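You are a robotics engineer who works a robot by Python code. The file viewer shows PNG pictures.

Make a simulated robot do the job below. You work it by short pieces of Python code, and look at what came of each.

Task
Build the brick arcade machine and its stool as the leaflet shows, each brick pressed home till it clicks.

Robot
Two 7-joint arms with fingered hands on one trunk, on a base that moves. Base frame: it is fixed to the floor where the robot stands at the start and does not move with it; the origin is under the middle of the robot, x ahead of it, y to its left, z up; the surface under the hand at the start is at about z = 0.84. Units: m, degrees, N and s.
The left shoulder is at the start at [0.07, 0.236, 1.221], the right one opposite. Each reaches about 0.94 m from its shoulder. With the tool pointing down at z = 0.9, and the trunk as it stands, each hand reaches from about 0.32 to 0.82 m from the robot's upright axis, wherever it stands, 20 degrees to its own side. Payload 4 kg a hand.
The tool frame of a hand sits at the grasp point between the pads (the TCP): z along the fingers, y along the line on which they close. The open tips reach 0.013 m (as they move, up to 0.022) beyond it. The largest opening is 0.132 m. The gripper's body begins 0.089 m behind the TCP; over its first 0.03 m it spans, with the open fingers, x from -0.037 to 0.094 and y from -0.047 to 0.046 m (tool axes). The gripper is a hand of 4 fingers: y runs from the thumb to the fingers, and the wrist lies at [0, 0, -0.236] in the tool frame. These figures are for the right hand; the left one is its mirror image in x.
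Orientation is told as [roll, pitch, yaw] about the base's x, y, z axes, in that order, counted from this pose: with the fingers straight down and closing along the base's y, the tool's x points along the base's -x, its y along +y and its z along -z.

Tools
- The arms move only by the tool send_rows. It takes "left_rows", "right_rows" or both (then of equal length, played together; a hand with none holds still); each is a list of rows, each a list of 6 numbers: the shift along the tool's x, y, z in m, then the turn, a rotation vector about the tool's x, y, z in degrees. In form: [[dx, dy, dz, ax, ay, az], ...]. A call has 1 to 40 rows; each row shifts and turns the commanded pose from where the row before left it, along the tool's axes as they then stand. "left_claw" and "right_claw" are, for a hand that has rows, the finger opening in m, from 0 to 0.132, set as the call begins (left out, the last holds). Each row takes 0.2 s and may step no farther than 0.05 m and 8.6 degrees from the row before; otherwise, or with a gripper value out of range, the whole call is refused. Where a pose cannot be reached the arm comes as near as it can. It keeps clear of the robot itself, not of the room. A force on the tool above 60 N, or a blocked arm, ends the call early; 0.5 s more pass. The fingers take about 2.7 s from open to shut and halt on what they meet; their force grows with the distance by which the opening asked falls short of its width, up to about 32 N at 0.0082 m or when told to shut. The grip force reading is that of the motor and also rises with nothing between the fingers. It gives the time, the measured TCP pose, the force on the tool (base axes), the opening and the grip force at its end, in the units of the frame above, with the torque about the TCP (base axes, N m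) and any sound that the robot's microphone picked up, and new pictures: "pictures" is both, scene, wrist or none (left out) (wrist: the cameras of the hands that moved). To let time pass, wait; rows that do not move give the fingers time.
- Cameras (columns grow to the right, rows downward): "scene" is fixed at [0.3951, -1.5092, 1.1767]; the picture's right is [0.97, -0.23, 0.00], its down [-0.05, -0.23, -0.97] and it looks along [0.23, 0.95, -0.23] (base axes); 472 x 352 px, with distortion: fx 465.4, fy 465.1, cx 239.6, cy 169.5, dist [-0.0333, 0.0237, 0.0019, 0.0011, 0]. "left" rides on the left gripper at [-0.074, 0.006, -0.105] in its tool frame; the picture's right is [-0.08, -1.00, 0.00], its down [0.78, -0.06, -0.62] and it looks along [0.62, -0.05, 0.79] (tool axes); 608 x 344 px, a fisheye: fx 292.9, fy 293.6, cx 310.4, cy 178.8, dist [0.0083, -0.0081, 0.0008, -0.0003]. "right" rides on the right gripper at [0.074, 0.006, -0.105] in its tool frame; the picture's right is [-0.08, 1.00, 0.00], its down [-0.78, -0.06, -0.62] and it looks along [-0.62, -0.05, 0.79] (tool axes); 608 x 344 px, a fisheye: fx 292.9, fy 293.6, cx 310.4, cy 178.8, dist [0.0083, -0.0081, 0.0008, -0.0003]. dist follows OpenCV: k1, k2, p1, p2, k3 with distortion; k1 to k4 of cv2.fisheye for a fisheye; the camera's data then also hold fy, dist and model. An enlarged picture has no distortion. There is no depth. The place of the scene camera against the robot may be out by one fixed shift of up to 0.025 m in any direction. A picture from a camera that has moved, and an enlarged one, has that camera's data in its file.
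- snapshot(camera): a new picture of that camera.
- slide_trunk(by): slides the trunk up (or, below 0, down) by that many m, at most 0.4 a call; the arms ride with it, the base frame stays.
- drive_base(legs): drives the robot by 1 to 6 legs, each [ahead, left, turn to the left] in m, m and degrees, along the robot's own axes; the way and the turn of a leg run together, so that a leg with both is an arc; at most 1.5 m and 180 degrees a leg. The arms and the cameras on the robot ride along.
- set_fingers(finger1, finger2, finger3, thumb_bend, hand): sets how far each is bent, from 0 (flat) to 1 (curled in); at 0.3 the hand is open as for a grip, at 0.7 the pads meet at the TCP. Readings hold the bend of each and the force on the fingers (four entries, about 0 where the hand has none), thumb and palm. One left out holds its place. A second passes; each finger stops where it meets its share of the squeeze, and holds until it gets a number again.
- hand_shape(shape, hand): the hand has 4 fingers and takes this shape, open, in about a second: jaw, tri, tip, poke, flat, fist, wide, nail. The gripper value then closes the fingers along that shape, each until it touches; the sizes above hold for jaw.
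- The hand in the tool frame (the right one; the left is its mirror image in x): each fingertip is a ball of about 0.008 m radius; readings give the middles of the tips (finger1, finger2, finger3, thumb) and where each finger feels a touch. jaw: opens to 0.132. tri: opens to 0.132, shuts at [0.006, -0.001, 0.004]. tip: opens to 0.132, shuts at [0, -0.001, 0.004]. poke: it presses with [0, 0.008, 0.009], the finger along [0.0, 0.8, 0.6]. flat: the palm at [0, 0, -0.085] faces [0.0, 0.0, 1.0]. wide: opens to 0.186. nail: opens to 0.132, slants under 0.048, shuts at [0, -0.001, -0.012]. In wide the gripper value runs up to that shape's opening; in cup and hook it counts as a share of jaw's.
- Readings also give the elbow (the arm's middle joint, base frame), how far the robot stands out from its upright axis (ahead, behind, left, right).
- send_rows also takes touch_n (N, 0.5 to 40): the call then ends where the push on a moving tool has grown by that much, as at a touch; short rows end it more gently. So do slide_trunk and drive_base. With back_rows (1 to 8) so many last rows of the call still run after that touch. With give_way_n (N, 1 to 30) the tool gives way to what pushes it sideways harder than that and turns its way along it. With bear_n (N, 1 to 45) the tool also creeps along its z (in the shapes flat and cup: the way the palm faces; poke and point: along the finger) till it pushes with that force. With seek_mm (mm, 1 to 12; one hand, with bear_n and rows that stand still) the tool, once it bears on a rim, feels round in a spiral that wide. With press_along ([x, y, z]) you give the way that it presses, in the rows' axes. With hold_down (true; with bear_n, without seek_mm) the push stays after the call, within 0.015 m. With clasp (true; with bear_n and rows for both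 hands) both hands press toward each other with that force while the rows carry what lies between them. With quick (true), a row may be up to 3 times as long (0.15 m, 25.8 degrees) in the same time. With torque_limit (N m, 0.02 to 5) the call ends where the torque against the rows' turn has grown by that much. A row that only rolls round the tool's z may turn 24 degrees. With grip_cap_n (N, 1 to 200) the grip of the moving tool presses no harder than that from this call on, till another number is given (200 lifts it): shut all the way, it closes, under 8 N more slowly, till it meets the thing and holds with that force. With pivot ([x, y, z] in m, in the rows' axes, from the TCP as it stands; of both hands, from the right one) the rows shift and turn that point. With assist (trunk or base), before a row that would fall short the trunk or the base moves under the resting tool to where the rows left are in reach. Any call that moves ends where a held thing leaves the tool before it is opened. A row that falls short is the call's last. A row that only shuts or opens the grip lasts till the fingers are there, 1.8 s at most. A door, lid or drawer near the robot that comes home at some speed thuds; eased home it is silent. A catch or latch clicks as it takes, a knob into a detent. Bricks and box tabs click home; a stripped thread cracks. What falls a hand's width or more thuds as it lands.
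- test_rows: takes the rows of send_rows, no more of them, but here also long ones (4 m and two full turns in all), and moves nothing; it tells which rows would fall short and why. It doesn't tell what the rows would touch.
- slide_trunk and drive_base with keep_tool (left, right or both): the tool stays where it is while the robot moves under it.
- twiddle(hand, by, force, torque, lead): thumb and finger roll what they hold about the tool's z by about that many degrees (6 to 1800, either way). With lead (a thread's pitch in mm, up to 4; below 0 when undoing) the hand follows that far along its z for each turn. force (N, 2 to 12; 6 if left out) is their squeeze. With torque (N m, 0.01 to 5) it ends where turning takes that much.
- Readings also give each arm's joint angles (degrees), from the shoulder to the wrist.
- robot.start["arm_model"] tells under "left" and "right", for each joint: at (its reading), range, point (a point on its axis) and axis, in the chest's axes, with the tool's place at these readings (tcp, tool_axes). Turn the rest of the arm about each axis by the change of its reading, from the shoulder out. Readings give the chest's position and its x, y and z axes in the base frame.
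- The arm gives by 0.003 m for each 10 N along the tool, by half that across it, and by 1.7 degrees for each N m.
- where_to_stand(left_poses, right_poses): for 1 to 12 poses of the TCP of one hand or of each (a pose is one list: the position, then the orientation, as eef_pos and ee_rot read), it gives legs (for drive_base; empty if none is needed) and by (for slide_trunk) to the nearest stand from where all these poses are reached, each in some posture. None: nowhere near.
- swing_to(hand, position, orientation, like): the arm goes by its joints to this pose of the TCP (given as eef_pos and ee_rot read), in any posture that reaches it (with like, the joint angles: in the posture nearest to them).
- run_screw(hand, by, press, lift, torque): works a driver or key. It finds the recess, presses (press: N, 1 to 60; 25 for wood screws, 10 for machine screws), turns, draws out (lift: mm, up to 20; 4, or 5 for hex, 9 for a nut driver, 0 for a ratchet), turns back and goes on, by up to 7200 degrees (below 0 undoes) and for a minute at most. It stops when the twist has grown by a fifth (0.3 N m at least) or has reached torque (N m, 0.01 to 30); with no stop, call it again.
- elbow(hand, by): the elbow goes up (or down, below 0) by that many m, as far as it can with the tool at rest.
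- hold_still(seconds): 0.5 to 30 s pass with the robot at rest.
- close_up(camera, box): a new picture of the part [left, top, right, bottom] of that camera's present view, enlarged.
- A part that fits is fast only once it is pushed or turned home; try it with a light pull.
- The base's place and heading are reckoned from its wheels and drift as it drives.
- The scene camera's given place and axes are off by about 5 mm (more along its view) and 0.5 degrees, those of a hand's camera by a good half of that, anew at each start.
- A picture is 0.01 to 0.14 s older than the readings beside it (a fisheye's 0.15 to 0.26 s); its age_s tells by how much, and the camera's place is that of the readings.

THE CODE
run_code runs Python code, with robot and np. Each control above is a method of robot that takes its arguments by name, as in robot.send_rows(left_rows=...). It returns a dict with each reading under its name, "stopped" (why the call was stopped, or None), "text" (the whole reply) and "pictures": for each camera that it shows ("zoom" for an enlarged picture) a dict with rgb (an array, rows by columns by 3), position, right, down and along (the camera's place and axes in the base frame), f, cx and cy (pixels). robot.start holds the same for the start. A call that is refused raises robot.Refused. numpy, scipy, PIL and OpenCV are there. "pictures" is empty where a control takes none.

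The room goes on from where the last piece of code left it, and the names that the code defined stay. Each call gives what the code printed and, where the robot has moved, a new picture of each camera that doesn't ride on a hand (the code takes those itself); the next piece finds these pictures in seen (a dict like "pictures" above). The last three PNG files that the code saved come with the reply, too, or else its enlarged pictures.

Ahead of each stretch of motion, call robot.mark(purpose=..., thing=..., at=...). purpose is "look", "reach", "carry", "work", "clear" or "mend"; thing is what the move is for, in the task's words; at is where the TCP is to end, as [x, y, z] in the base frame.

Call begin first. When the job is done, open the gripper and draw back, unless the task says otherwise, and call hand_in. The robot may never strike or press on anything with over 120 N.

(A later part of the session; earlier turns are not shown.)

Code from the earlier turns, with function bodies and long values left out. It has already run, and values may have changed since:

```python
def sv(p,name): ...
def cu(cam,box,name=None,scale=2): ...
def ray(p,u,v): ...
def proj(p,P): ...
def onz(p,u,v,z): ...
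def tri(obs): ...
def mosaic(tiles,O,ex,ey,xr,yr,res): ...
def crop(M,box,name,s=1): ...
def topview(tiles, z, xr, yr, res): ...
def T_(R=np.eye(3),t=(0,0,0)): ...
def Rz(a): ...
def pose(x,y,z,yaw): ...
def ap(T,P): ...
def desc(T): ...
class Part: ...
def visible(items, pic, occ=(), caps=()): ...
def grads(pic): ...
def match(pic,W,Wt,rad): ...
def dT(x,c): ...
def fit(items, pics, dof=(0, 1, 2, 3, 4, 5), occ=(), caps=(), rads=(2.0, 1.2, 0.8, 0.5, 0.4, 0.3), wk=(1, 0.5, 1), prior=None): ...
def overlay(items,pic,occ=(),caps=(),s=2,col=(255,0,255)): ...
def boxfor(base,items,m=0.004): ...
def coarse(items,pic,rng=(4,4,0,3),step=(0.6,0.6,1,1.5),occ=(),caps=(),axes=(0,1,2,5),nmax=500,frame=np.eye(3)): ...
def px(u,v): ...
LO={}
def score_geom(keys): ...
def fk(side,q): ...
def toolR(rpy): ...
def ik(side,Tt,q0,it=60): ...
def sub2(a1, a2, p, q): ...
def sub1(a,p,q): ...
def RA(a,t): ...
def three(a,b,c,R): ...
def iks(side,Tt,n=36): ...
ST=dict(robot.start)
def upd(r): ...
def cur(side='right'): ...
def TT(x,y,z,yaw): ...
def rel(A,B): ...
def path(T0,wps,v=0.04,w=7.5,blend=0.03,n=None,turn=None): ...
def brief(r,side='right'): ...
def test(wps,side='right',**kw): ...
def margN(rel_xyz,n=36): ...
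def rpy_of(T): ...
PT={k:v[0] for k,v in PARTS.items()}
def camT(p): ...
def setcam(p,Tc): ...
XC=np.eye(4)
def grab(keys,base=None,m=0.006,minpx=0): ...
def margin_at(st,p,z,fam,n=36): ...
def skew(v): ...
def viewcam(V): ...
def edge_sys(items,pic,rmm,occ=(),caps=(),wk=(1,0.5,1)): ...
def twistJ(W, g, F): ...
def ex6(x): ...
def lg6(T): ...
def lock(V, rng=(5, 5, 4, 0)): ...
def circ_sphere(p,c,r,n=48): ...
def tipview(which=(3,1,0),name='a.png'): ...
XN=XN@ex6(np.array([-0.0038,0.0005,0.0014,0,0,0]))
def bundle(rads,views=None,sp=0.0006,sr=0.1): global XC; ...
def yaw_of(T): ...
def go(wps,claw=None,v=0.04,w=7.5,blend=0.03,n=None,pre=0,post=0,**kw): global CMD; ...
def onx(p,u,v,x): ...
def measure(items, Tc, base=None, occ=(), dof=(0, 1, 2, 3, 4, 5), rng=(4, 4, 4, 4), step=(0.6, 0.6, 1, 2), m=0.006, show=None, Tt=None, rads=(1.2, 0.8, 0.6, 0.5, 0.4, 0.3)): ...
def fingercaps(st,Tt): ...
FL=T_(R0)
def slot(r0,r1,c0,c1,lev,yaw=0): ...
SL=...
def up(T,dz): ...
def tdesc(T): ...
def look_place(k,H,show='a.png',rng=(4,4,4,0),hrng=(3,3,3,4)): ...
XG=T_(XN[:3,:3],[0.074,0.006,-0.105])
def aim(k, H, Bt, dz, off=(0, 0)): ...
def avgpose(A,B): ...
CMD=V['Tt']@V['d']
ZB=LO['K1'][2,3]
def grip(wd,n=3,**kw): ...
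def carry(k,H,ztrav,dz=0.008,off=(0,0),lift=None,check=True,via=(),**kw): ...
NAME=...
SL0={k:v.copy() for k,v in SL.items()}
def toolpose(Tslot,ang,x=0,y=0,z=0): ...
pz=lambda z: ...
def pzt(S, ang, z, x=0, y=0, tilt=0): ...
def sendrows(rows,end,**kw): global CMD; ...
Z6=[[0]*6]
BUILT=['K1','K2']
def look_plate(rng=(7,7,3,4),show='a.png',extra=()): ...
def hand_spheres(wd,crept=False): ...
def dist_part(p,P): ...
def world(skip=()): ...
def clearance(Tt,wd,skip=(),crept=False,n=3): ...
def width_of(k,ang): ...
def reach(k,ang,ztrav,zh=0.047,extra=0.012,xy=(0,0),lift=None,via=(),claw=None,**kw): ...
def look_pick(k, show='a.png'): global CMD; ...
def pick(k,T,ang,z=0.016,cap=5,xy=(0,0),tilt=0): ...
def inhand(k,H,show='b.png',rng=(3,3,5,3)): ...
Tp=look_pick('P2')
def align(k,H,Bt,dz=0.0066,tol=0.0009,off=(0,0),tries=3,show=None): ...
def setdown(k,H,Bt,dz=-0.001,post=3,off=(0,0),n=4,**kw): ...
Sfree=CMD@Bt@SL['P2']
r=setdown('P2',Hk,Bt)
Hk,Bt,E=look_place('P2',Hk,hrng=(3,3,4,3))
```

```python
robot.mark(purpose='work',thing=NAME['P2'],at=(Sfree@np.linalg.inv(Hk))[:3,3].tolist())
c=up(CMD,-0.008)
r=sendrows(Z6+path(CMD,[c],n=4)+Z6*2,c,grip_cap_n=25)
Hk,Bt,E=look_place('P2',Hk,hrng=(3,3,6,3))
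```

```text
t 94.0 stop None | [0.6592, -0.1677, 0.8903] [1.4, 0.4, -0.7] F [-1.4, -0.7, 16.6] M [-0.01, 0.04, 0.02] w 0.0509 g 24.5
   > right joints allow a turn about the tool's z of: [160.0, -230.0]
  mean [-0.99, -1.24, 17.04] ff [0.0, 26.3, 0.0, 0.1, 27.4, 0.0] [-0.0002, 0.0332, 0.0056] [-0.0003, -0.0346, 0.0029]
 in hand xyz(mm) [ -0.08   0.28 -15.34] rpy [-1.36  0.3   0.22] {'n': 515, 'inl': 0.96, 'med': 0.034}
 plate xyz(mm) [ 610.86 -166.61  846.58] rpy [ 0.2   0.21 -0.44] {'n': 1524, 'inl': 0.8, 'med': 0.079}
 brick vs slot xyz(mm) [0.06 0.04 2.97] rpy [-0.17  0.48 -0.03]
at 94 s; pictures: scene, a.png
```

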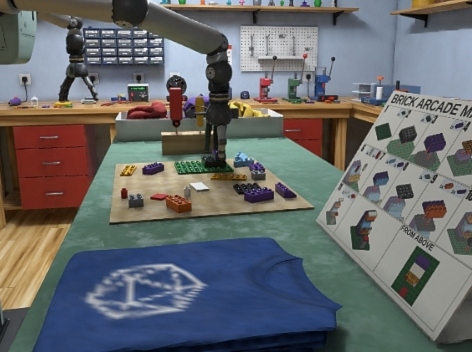

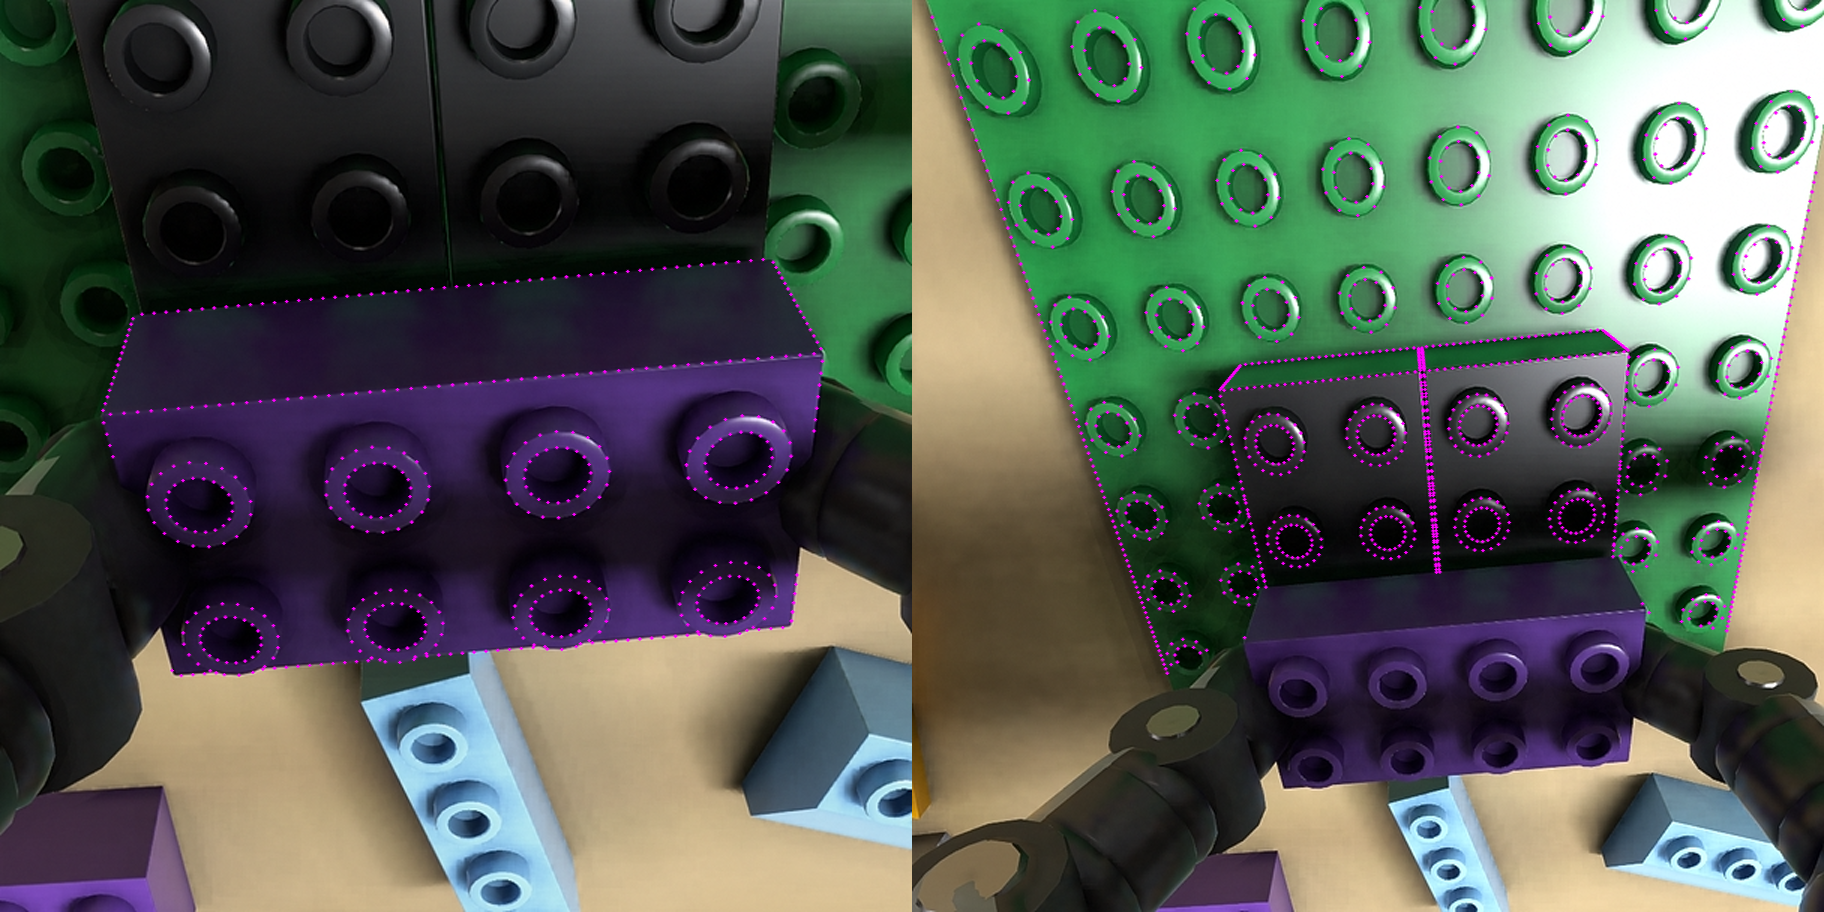

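```python
c=up(CMD,-0.007)
r=sendrows(path(CMD,[c],n=3)+Z6*2,c,grip_cap_n=200)
Hk,Bt,E=look_place('P2',Hk,hrng=(3,3,6,3))
```

```text
t 95.1 stop None | [0.6598, -0.1663, 0.8874] [1.4, 0.4, -0.7] F [-4.7, -2.2, 26.0] M [-0.02, 0.04, 0.0] w 0.0507 g 32.0
   > right joints allow a turn about the tool's z of: [160.0, -230.0]
   > heard: click
  mean [-4.64, -2.01, 25.42] ff [0.1, 33.6, 0.0, 0.0, 35.7, 0.1] [-0.0002, 0.0332, 0.0056] [0.0, -0.0338, 0.0032]
 in hand xyz(mm) [ -0.07   0.35 -14.69] rpy [-1.35 -0.51  0.24] {'n': 511, 'inl': 0.94, 'med': 0.034}
 plate xyz(mm) [ 611.43 -165.14  847.2 ] rpy [ 0.21  0.24 -0.46] {'n': 1499, 'inl': 0.81, 'med': 0.074}
 brick vs slot xyz(mm) [0.1  0.03 0.13] rpy [-0.16 -0.35 -0.  ]
at 95 s; pictures: scene, a.png
```

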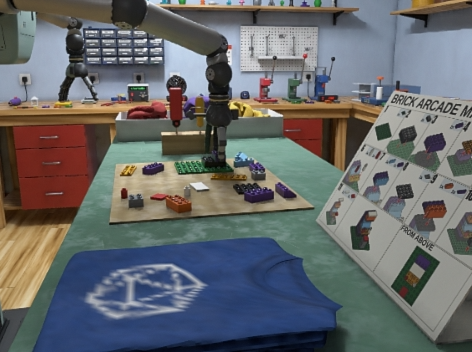

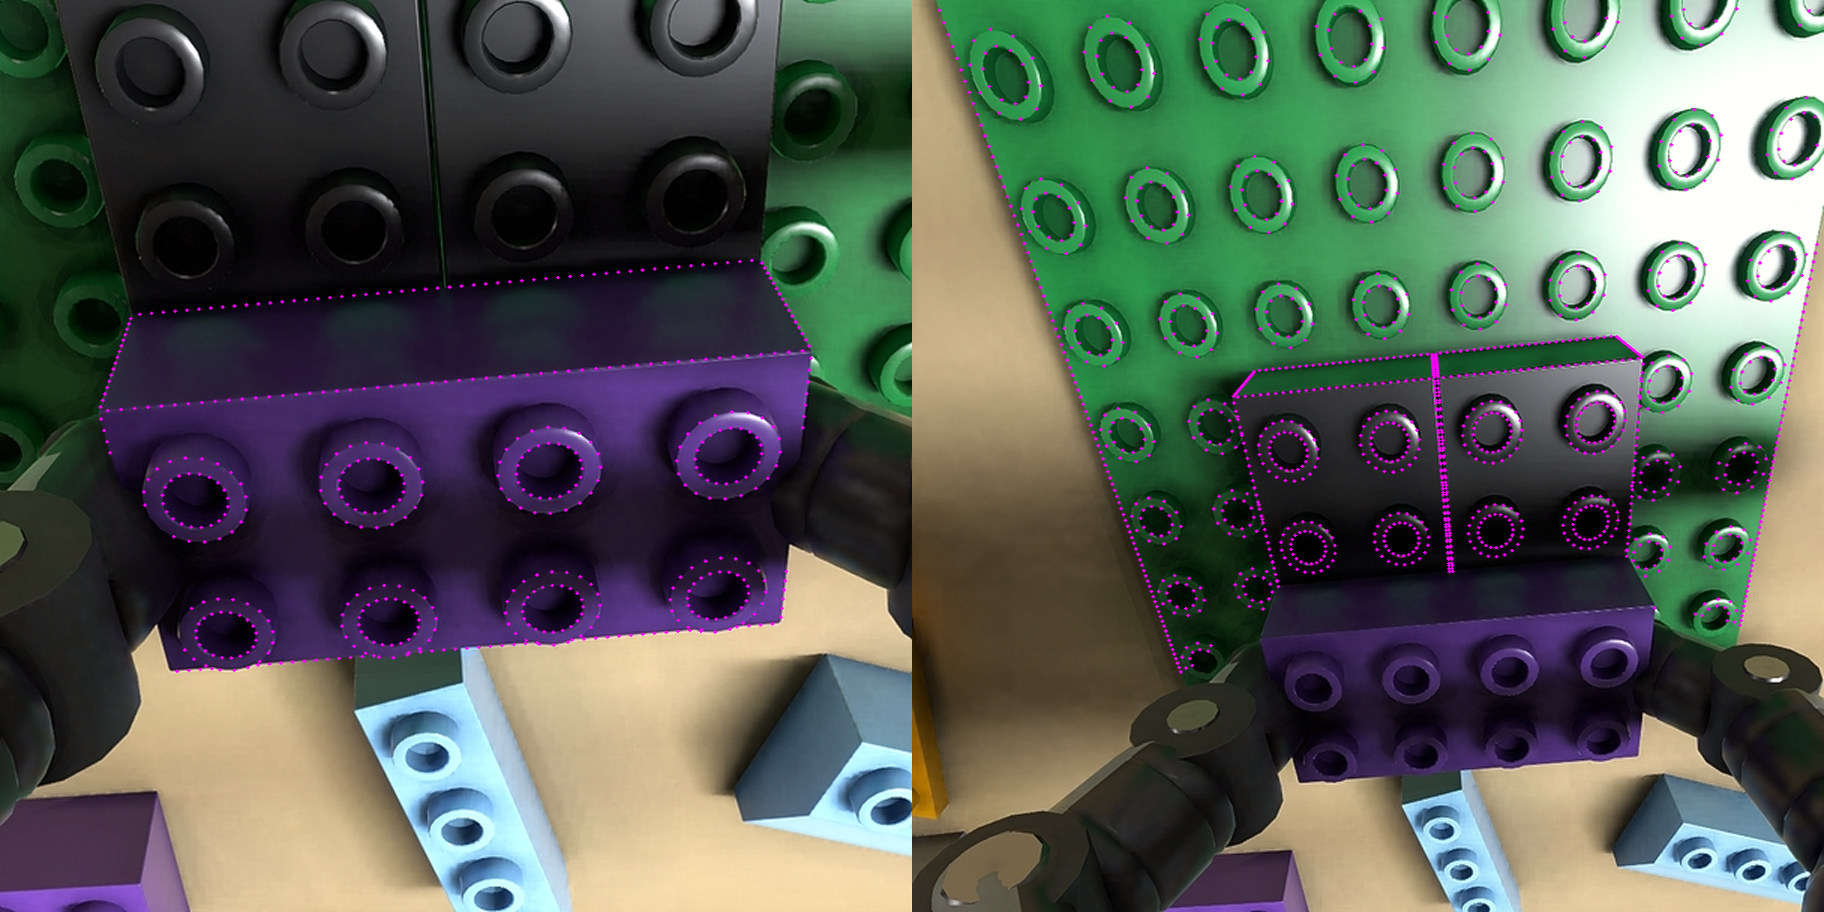

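```python
def note_plate(Bt):
    Bw=cur()@Bt;LO['BP']=pose(Bw[0,3],Bw[1,3],ZB,yaw_of(Bw))
def leave_and_reach(k,ang,ztrav,zh=0.047,extra=0.012,xy=(0,0),claw=None,via=(),wait=1,lift=None,tilt=0):
    global CMD
    now=cur();un=now.copy();un[2,3]-=0.0005        # unloaded = where the hand really is
    T=pzt(LO[k],ang,zh,xy[0],xy[1],tilt);a=un.copy();a[2,3]=max(lift or ztrav,un[2,3]+0.028);c=T.copy();c[2,3]=max(ztrav,T[2,3]+0.001)
    h=up(un,0.012)
    dz=un[2,3]-CMD[2,3];start=up(un,-dz)
    rows=path(start,[un],n=2)+Z6*wait+path(un,[h],n=1)+path(h,[a,*via,c,T],blend=0.025)+Z6*3
    t=robot.test_rows(right_rows=rows)['text']
    if not t.startswith('every'): print(t);return None
    robot.mark(purpose='reach',thing=NAME[k],at=toolpose(LO[k],ang,xy[0],xy[1],0.016)[:3,3].tolist())
    return sendrows(rows,T,right_claw=float(claw or width_of(k,ang)+extra))
note_plate(Bt);BUILT.append('P2')
print(clearance(toolpose(LO['P1'],0,z=0.016),0.0754,['P1']),clearance(toolpose(LO['P1'],0,z=0.019),0.06,['P1'],True))
r=leave_and_reach('P1',0,0.925)
Tp=look_pick('P1')
```

```text
[(9.7, 'BP', 'spare'), (25.5, 'Y2', 'thumb'), (59.0, 'K2', 'spare')] [(-1.3, 'BP', 'crept'), (29.7, 'Y2', 'thumb'), (59.1, 'K2', 'spare')]
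t 98.2 stop None | [0.4637, -0.1846, 0.8932] [-0.1, 0.1, -38.4] F [0.0, 1.0, 0.0] M [0.02, 0.0, -0.02] w 0.0766 g 0.1
   > right joints allow a turn about the tool's z of: [70.0, -290.0]
  mean [0.12, 0.22, -0.19] ff [0.0, 0.0, 0.0, 0.1, 0.1, 0.0] [0.0002, 0.0459, 0.0051] [0.0004, -0.0469, 0.0038]
 part xyz(mm) [ 465.49 -184.37  846.34] rpy [  0.     0.   -38.62] {'n': 560, 'inl': 0.98, 'med': 0.029} moved [ 0.3 -1.1  0. ]
at 98 s; pictures: scene, a.png
```

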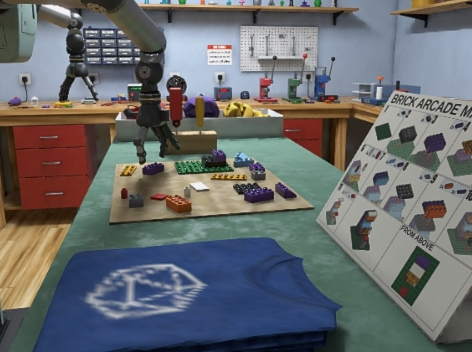

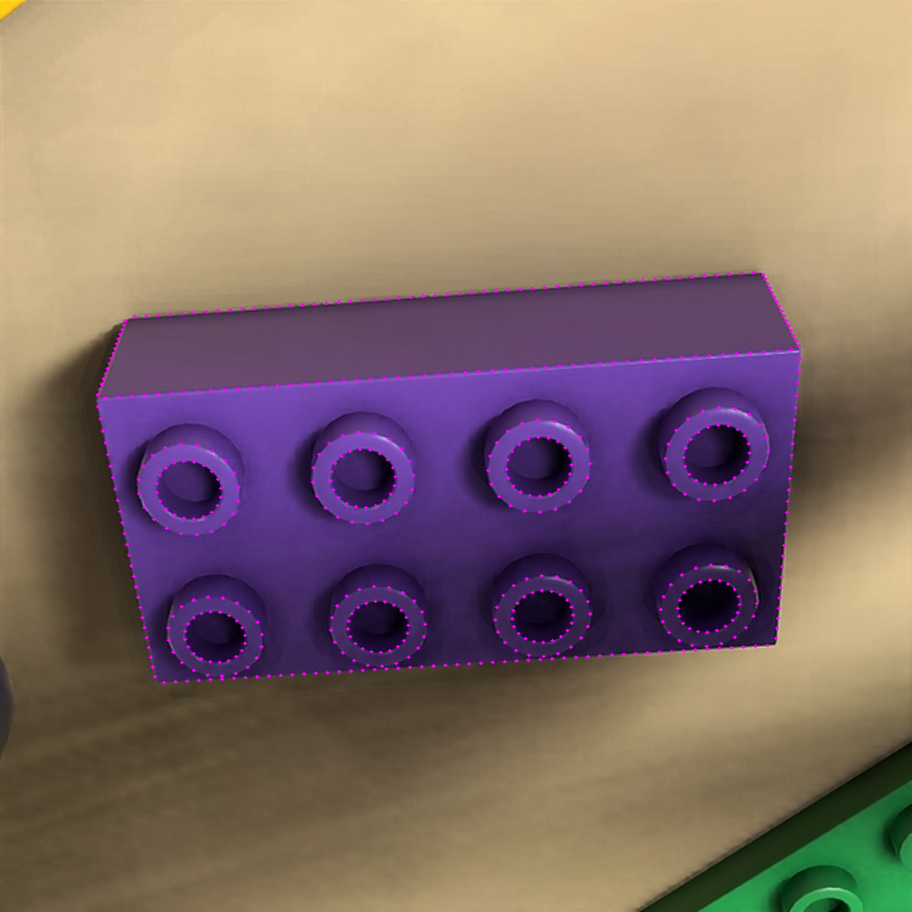

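```python
Hk=pick('P1',Tp,0)
Hk=inhand('P1',Hk,show=None)
if ST['right_gripper_width']>0.045:
    r=carry('P1',Hk,0.918,dz=0.010,off=(-0.005,0))
    if r:
        Hk,Bt,E=look_place('P1',Hk,hrng=(3,3,5,4),show=None)
        Hk,Bt,E=align('P1',Hk,Bt,off=(-0.0005,0),show='a.png')
```

```text
t 99.4 stop None | [0.467, -0.1847, 0.8613] [-0.2, 0.2, -38.8] F [-0.9, 0.4, -0.1] M [0.0, -0.01, 0.01] w 0.0766 g 0.0
   > right joints allow a turn about the tool's z of: [70.0, -290.0]
t 100.7 stop None | [0.4675, -0.1841, 0.8611] [-0.1, 0.2, -38.8] F [0.8, -0.7, -0.4] M [-0.01, 0.0, -0.03] w 0.0598 g 4.9
   > right joints allow a turn about the tool's z of: [70.0, -290.0]
  mean [0.06, 0.14, 0.1] ff [0.0, 3.3, 0.0, 0.0, 3.4, 0.0] [[0.0227, 0.0991, -0.009], [-0.0005, 0.0372, 0.0047], [-0.0226, 0.0979, -0.0077], [-0.0004, -0.0411, 0.0034]] [None, [0.0011, 0.03, 0.0048], None, [-0.0005, -0.0333, 0.0033]]
 in hand xyz(mm) [ -0.7   -0.52 -15.51] rpy [-0.02 -0.31  0.13] {'n': 543, 'inl': 0.98, 'med': 0.029}
t 103.1 stop None | [0.6239, -0.1636, 0.8965] [-0.1, 0.5, -0.8] F [0.2, 0.6, -0.4] M [-0.02, 0.0, -0.01] w 0.059 g 4.7
   > right joints allow a turn about the tool's z of: [130.0, -240.0]
 in hand xyz(mm) [ -0.67  -0.52 -15.64] rpy [-0.14 -0.39  0.16] {'n': 540, 'inl': 0.96, 'med': 0.03}
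 plate xyz(mm) [ 613.07 -164.43  846.62] rpy [ 0.    0.18 -0.22] {'n': 1483, 'inl': 0.84, 'med': 0.065}
 brick vs slot xyz(mm) [-6.09  0.34  8.67] rpy [-0.24 -0.07 -0.43]
t 104.1 stop None | [0.6297, -0.1637, 0.8956] [0.4, 0.3, -0.2] F [0.4, -0.7, 0.1] M [0.01, -0.01, -0.01] w 0.059 g 4.7
   > right joints allow a turn about the tool's z of: [130.0, -240.0]
 in hand xyz(mm) [ -0.66  -0.52 -15.64] rpy [-0.16 -0.39  0.16] {'n': 540, 'inl': 0.96, 'med': 0.032}
 plate xyz(mm) [ 613.03 -164.62  846.15] rpy [ 0.05  0.12 -0.09] {'n': 1554, 'inl': 0.81, 'med': 0.07}
 brick vs slot xyz(mm) [-0.15  0.57  8.24] rpy [ 0.19 -0.21  0.04]
at 104 s; pictures: scene, a.png
```

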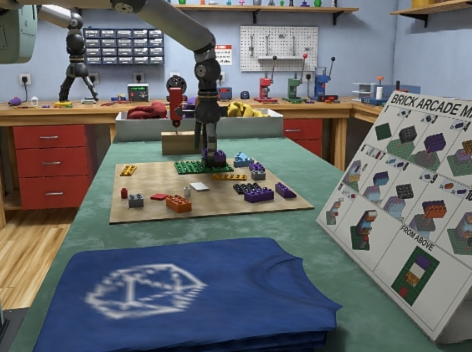

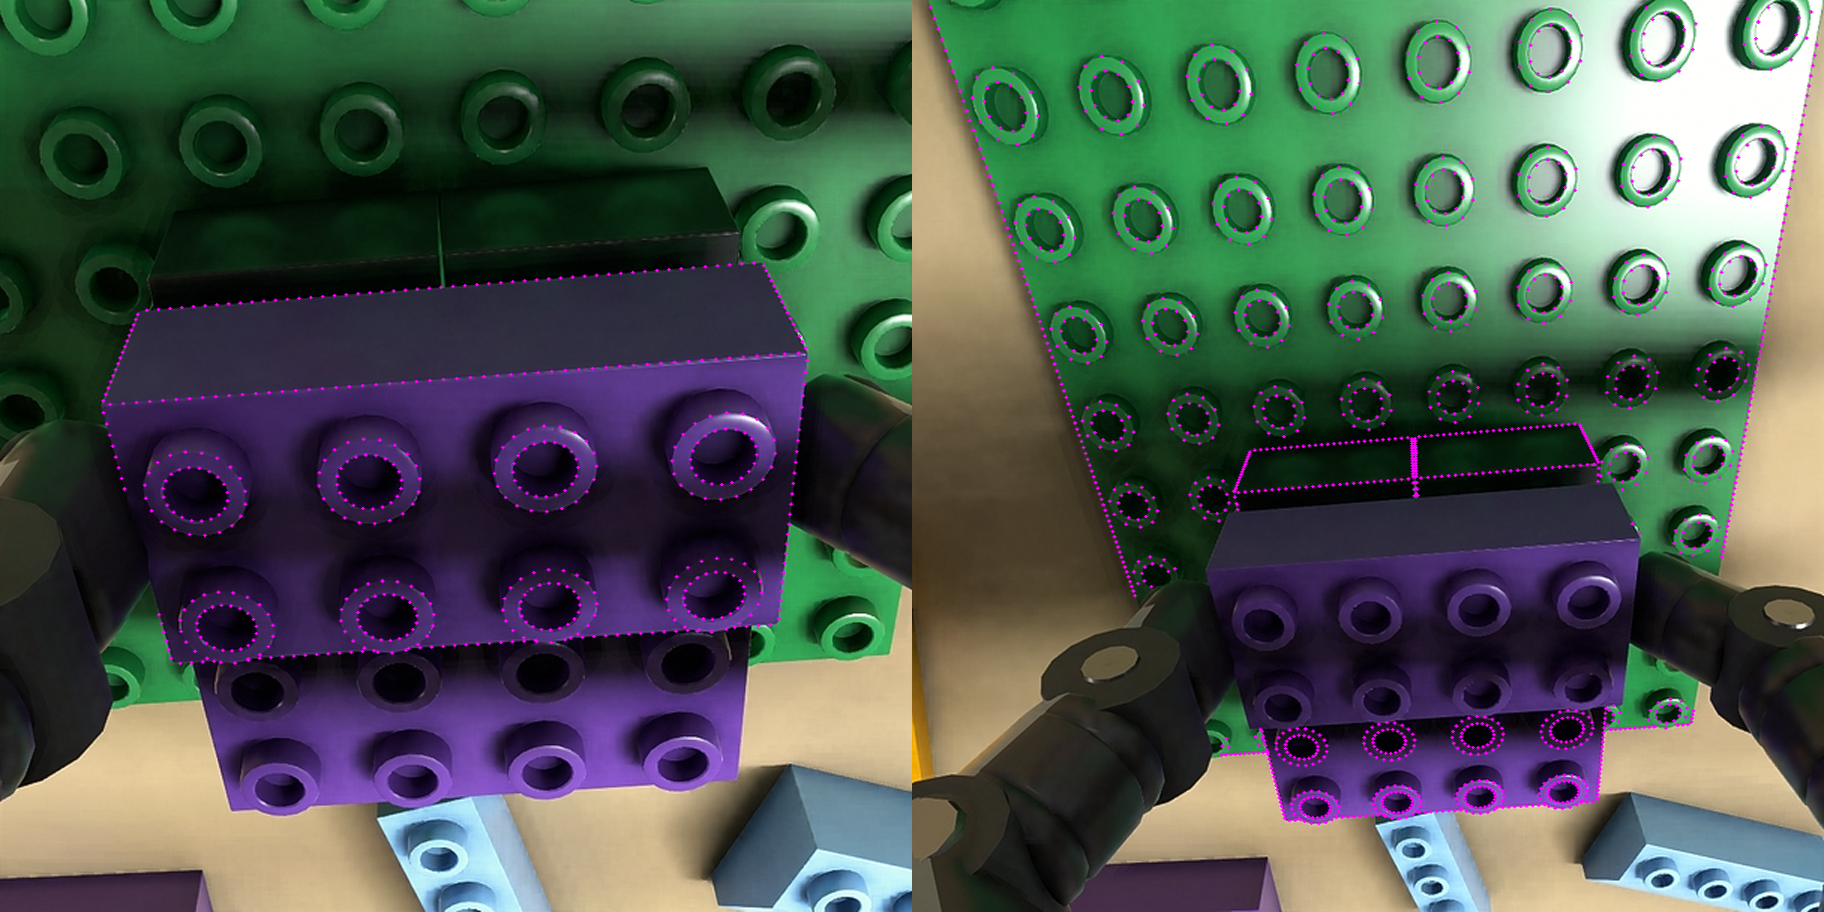

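```python
def clicked(r): return 'click' in r['text']
def press(k,H,Bt,over=0.014,cap=200,slant=(-0.07,-0.04),n=5,show='a.png',pre=1):
    robot.mark(purpose='work',thing=NAME[k],at=(cur()@Bt@SL[k]@np.linalg.inv(H))[:3,3].tolist())
    c=T_(t=(slant[0]*over,slant[1]*over,-over))@CMD
    r=sendrows(Z6*pre+path(CMD,[c],n=n)+Z6*2,c,grip_cap_n=cap)
    H,Bt,E=look_place(k,H,hrng=(2,2,5,2),show=show);return r,H,Bt,E
r=setdown('P1',Hk,Bt,dz=0.0,post=2)
Hk,Bt,E=look_place('P1',Hk,hrng=(2,2,4,2),show=None)
if np.hypot(E[0,3],E[1,3])<0.0006:
    r,Hk,Bt,E=press('P1',Hk,Bt,over=0.015)
```

```text
t 105.4 stop None | [0.6319, -0.1644, 0.8896] [0.0, 0.7, -0.3] F [-1.4, -0.6, 4.9] M [-0.03, 0.01, 0.0] w 0.059 g 5.1
   > right joints allow a turn about the tool's z of: [140.0, -240.0]
  mean [-0.94, -0.45, 4.22] ff [0.0, 4.9, 0.1, 0.0, 5.4, 0.1] [-0.0005, 0.0372, 0.0047] [0.0004, -0.0404, 0.0024]
 in hand xyz(mm) [ -0.92  -0.59 -14.74] rpy [-0.07 -0.19  0.19] {'n': 540, 'inl': 0.96, 'med': 0.031}
 plate xyz(mm) [ 614.66 -164.92  845.8 ] rpy [ 0.04  0.18 -0.09] {'n': 1544, 'inl': 0.82, 'med': 0.065}
 brick vs slot xyz(mm) [ 0.06 -0.01  3.52] rpy [-0.11  0.34 -0.02]
t 107.2 stop None | [0.6321, -0.1664, 0.8825] [0.1, 0.4, -0.4] F [-2.3, -1.1, 24.9] M [0.0, -0.02, 0.0] w 0.057 g 31.8
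   > right joints allow a turn about the tool's z of: [140.0, -240.0]
   > heard: click
  mean [-2.48, -1.34, 25.57] ff [0.0, 33.4, 0.0, 0.0, 34.6, 0.1] [-0.0004, 0.0362, 0.004] [0.0002, -0.0373, 0.0029]
 in hand xyz(mm) [ -1.11  -0.21 -11.88] rpy [-0.06 -0.34  0.21] {'n': 533, 'inl': 0.97, 'med': 0.034}
 plate xyz(mm) [ 614.83 -166.46  845.02] rpy [ 0.11  0.19 -0.19] {'n': 1593, 'inl': 0.82, 'med': 0.072}
 brick vs slot xyz(mm) [-0.   -0.01  0.06] rpy [-0.07 -0.13  0.  ]
at 107 s; pictures: scene, a.png
```

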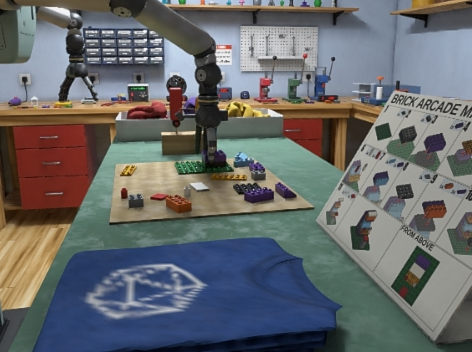

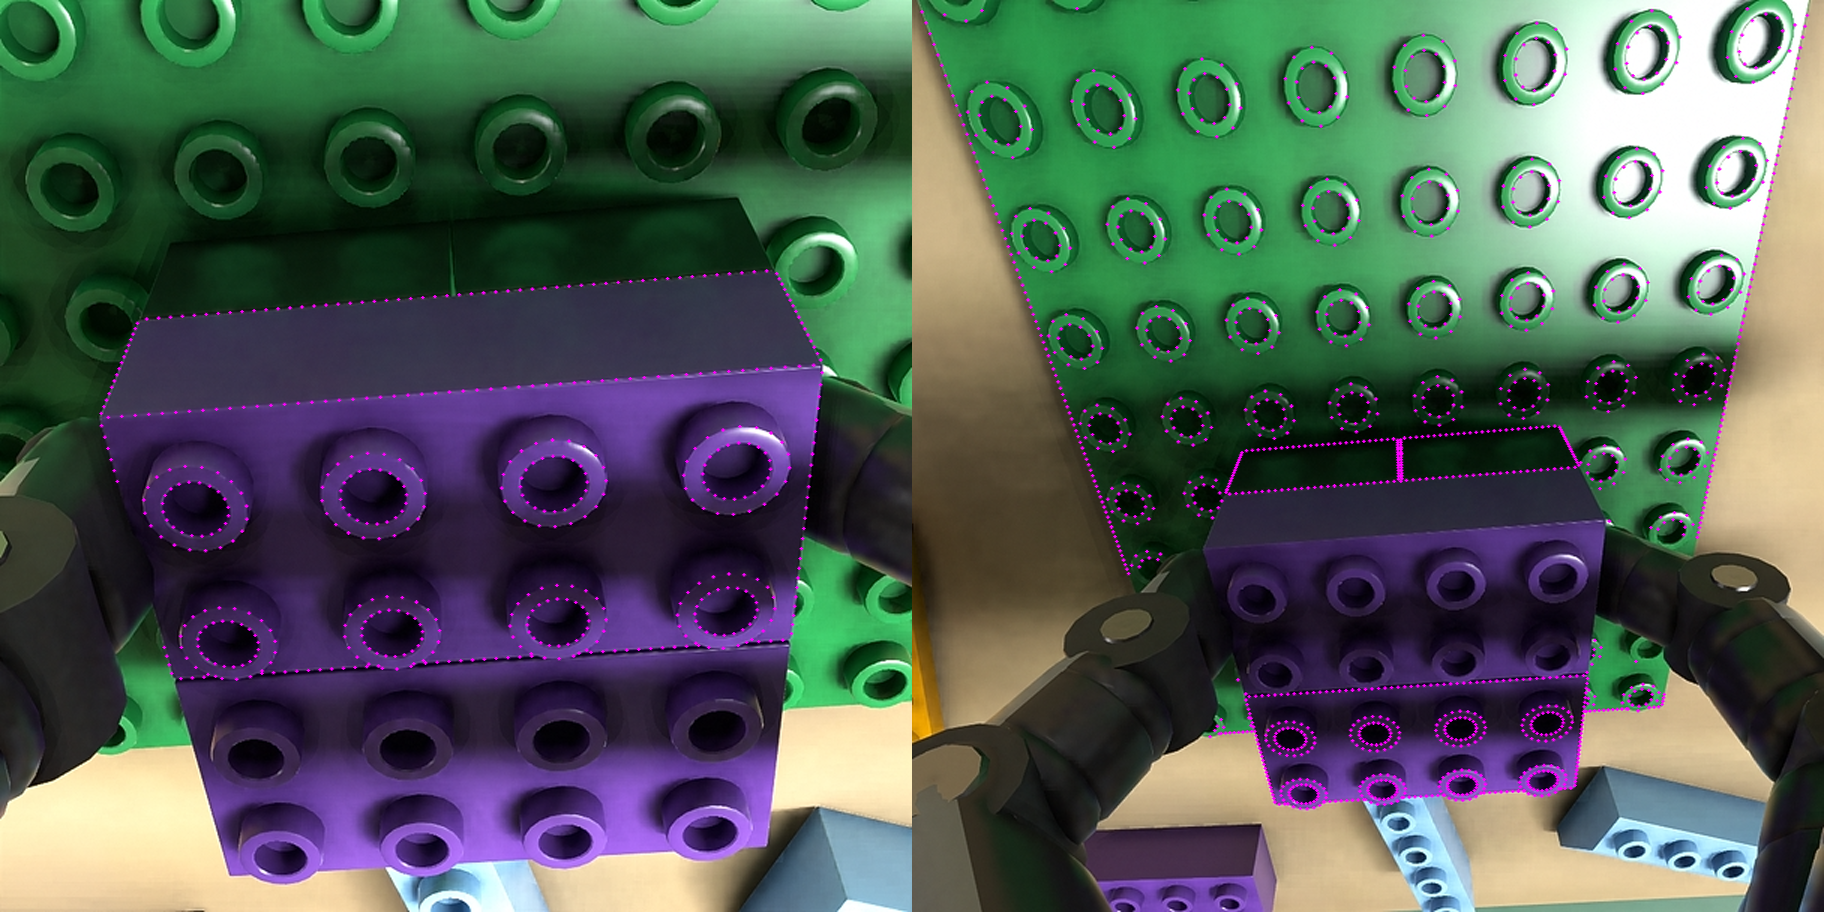

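```python
note_plate(Bt);BUILT.append('P1')
SL['Y1'],SL['Y2']=SL0['Y2'].copy(),SL0['Y1'].copy()
for ang in(0,180):
    for x in(0,-0.016):
        T=toolpose(LO['Y1'],ang,x=x,z=0.013);print(ang,x,clearance(T,0.044,['Y1']),clearance(T,0.03,['Y1'],True))
```

```text
0 0 [(-3.7, 'K1', 'spare'), (-3.6, 'P2', 'spare'), (6.1, 'BP', 'spare')] [(-8.0, 'BP', 'crept'), (-3.7, 'K1', 'spare'), (-3.6, 'P2', 'spare')]
0 -0.016 [(-8.0, 'K1', 'spare'), (-7.7, 'P2', 'spare'), (3.3, 'P1', 'spare')] [(-8.0, 'K1', 'spare'), (-7.7, 'P2', 'spare'), (-7.2, 'BP', 'crept')]
180 0 [(9.5, 'KP', 'spare'), (17.0, 'TW', 'spare'), (33.0, 'BP', 'thumb')] [(-2.3, 'KP', 'crept'), (17.0, 'TW', 'spare'), (37.8, 'BP', 'thumb')]
180 -0.016 [(10.4, 'TW', 'spare'), (19.3, 'KP', 'spare'), (28.1, 'BP', 'thumb')] [(6.6, 'TW', 'crept'), (8.6, 'KP', 'crept'), (33.0, 'BP', 'thumb')]
at 107 s; pictures: none, as the robot has not moved
```

```python
SL['Y1'],SL['Y2']=SL0['Y1'].copy(),SL0['Y2'].copy()
# open first just clear of the purple brick, then narrow on the way
now=cur();un=now.copy();un[2,3]-=0.0005;start=up(un,CMD[2,3]-un[2,3]);h=up(un,0.034)
robot.mark(purpose='clear',thing=NAME['P1'],at=h[:3,3].tolist())
r=sendrows(path(start,[un],n=2)+Z6+path(un,[h],n=2),h,right_claw=0.072)
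mid=TT(0.645,-0.235,0.925,80)
r=reach('Y1',180,0.918,zh=0.036,via=[mid],w=8.4)
print(ST['right_joint angles'])
Tp=look_pick('Y1')
```

```text
t 108.7 stop None | [0.6282, -0.1665, 0.9146] [0.1, 0.7, -0.4] F [0.5, 0.4, -0.5] M [0.01, -0.01, 0.0] w 0.0729 g 0.0
   > right joints allow a turn about the tool's z of: [130.0, -240.0]
  mean None ff [0.1, 0.0, 0.1, 0.0, 0.1, 0.1] [-0.0007, 0.0444, 0.0045] [0.0004, -0.046, 0.0037]
t 113.6 stop None | [0.658, -0.3061, 0.8823] [0.1, -0.3, 159.7] F [-0.5, -0.6, 0.5] M [-0.02, 0.02, -0.03] w 0.0437 g 0.1
   > right joints allow a turn about the tool's z of: [330.0, -60.0]
[89.1, 24.2, -125.8, 52.4, -59.4, 20.5, -125.6]
 part xyz(mm) [ 661.62 -307.4   847.08] rpy [  0.     0.   -20.46] {'n': 724, 'inl': 0.97, 'med': 0.041} moved [ 0.5 -1.1  0.8]
at 114 s; pictures: scene, a.png
```

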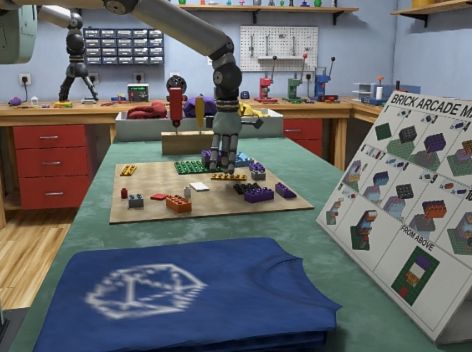

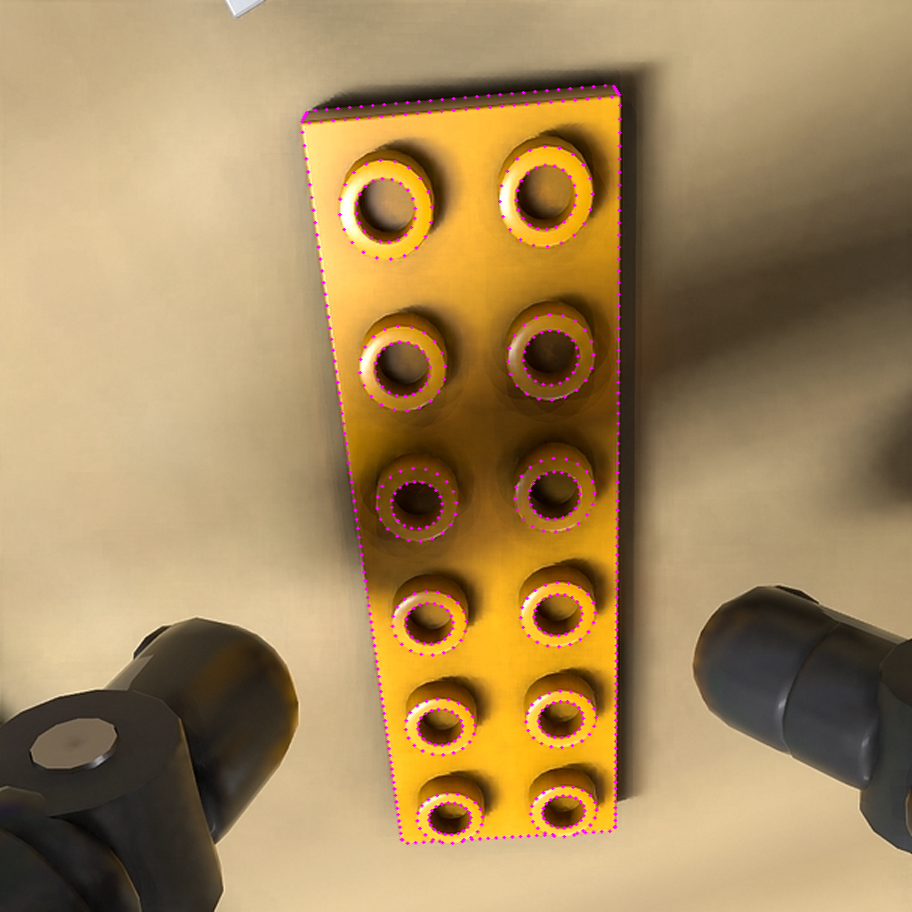

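```python
g=toolpose(Tp,180,z=0.0118)
r=sendrows(path(CMD,[g],v=0.007)+Z6*3,g)
Hk=inhand('Y1',np.linalg.inv(CMD)@Tp,show='a.png')
```

```text
t 115.5 stop None | [0.6609, -0.3066, 0.86] [0.1, -0.2, 159.7] F [-0.6, 0.6, 6.3] M [-0.01, -0.03, 0.03] w 0.0449 g 0.1
   > right joints allow a turn about the tool's z of: [340.0, -60.0]
  mean [-0.8, 0.03, 3.36] ff [0.1, 0.1, 0.0, 0.1, 0.1, 0.1] [0.0, 0.0302, 0.0042] [0.0, -0.0309, 0.0037]
 in hand xyz(mm) [  0.15   0.1  -13.98] rpy [ -0.06  -0.24 179.84] {'n': 718, 'inl': 0.96, 'med': 0.042}
at 115 s; pictures: scene, a.png
```

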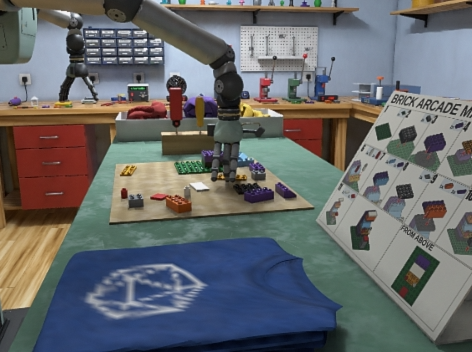

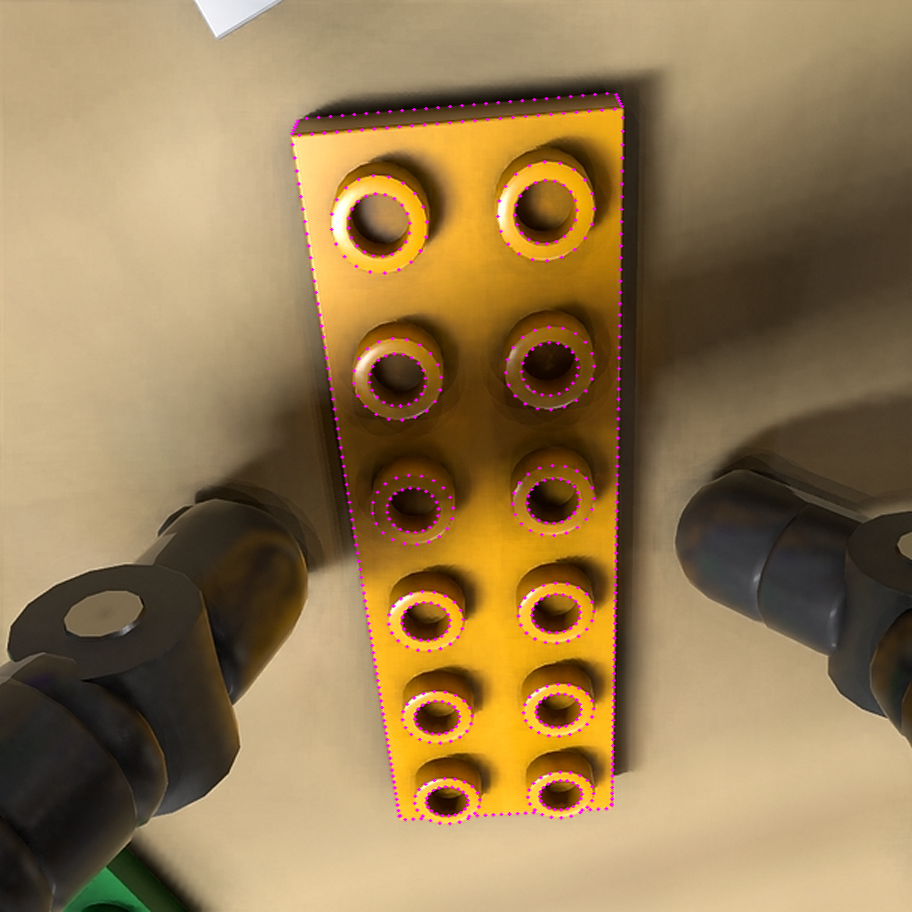

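```python
r=go([up(CMD,0.001)],n=1,post=1,claw=0.0,grip_cap_n=5);print(r['right_mean force'] if 'right_mean force' in r else '',r['right_finger forces'],r['right_fingertips'],r.get('right_touch'))
Hk=inhand('Y1',Hk,show='a.png')
```

```text
t 116.4 stop None | [0.6608, -0.3061, 0.86] [0.0, -0.3, 159.7] F [-0.5, -0.2, 3.2] M [0.08, -0.06, 0.0] w 0.0326 g 0.1
   > right joints allow a turn about the tool's z of: [340.0, -60.0]
 [0.0, 0.0, 0.0, 0.1, 0.1, 0.0] [[0.0232, 0.1029, -0.0123], [-0.0001, 0.0229, 0.005], [-0.0227, 0.1032, -0.0132], [0.0002, -0.0248, 0.003]] None
 in hand xyz(mm) [ -0.16   0.57 -14.04] rpy [ -0.1   -0.26 179.81] {'n': 702, 'inl': 0.97, 'med': 0.042}
at 116 s; pictures: scene, a.png
```

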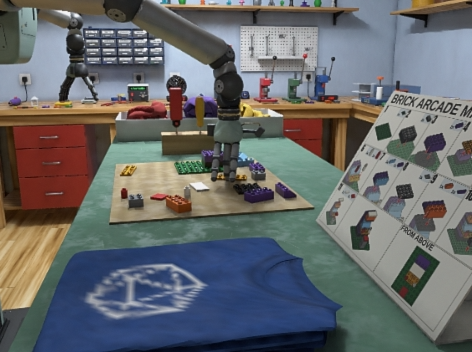

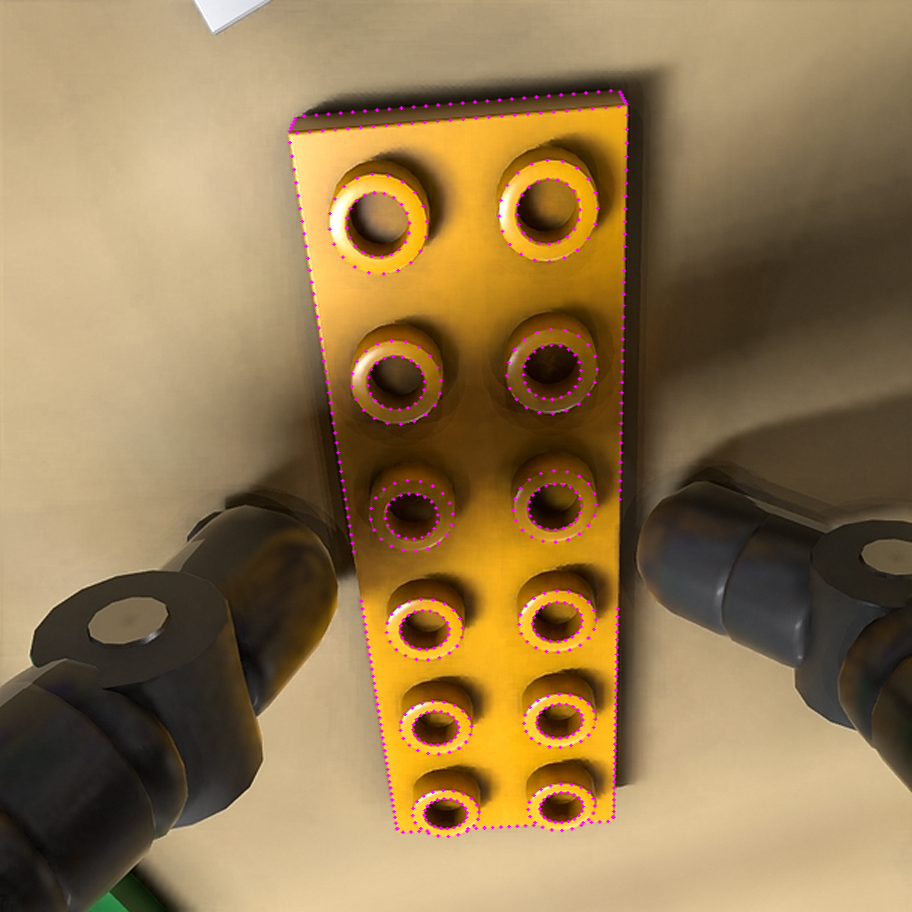

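```python
def still(t=0.5):
    r=upd(robot.hold_still(seconds=t));print(r['right_eef_pos'],r['right_mean force'],'w',r['right_gripper_width'],'g',r['right_grip_force'],r['right_finger forces'],r['right_fingertips'],r.get('right_touch'), 'CLICK' if 'click' in r['text'] else '');return r
r=still()
Hk=inhand('Y1',Hk,show='a.png')
```

```text
[0.6609, -0.3064, 0.8602] [-0.26, 0.15, 2.55] w 0.0232 g 0.0 [0.0, 0.1, 0.0, 0.1, 0.1, 0.1] [[0.0232, 0.1029, -0.0123], [0.0, 0.0193, 0.0052], [-0.0227, 0.1032, -0.0132], [0.0008, -0.0199, 0.0035]] None 
 in hand xyz(mm) [ -0.18   0.2  -14.18] rpy [ -0.15  -0.24 179.85] {'n': 674, 'inl': 0.97, 'med': 0.04}
at 117 s; pictures: scene, a.png
```

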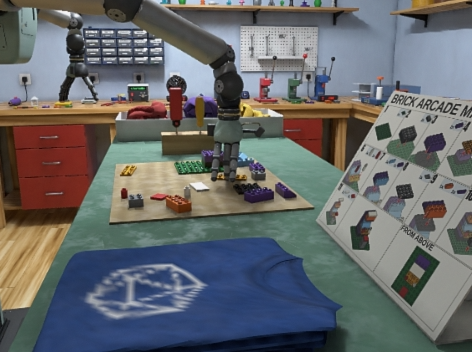

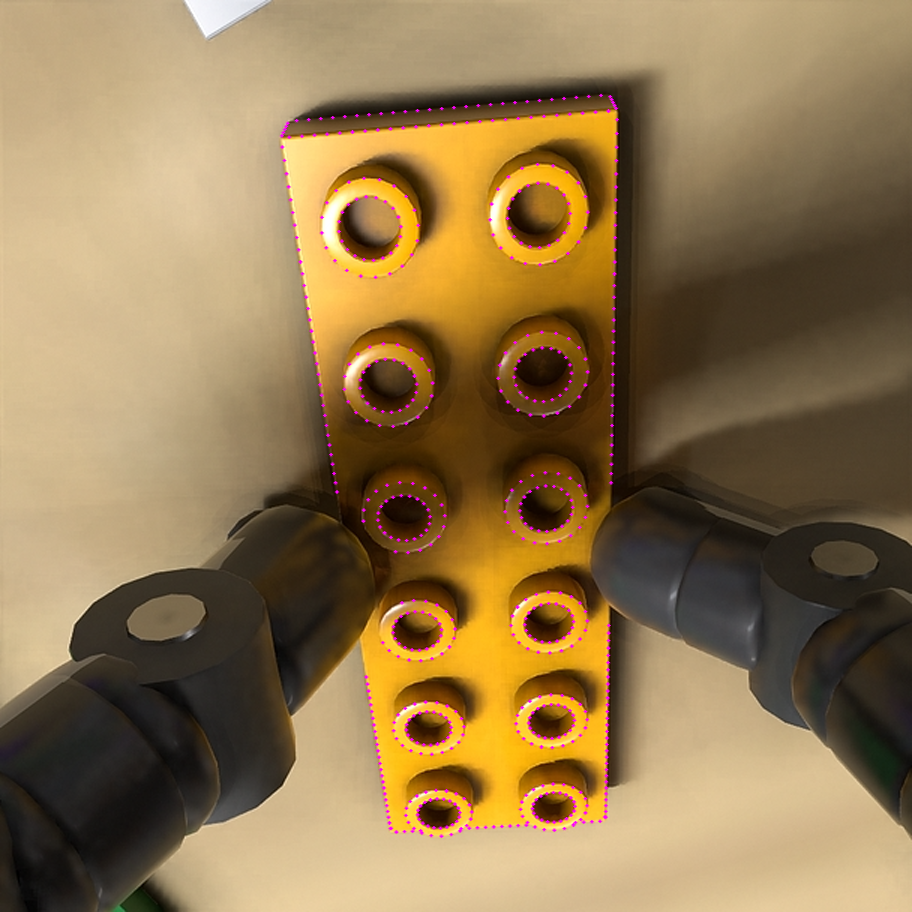

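```python
r=still()
Hk=inhand('Y1',Hk,show='a.png')
```

```text
[0.6607, -0.3069, 0.8601] [-0.36, -0.04, 3.79] w 0.0199 g 5.0 [0.1, 2.6, 0.0, 0.1, 1.9, 0.0] [[0.023, 0.1017, -0.0111], [0.0001, 0.0158, 0.0045], [-0.0236, 0.1023, -0.0125], [0.0, -0.0178, 0.0026]] [None, [0.0004, 0.0149, 0.0106], None, [0.0, -0.0158, 0.008]] 
 in hand xyz(mm) [ -0.07  -0.04 -14.42] rpy [ -0.13  -0.25 179.86] {'n': 626, 'inl': 0.96, 'med': 0.04}
at 117 s; pictures: scene, a.png
```

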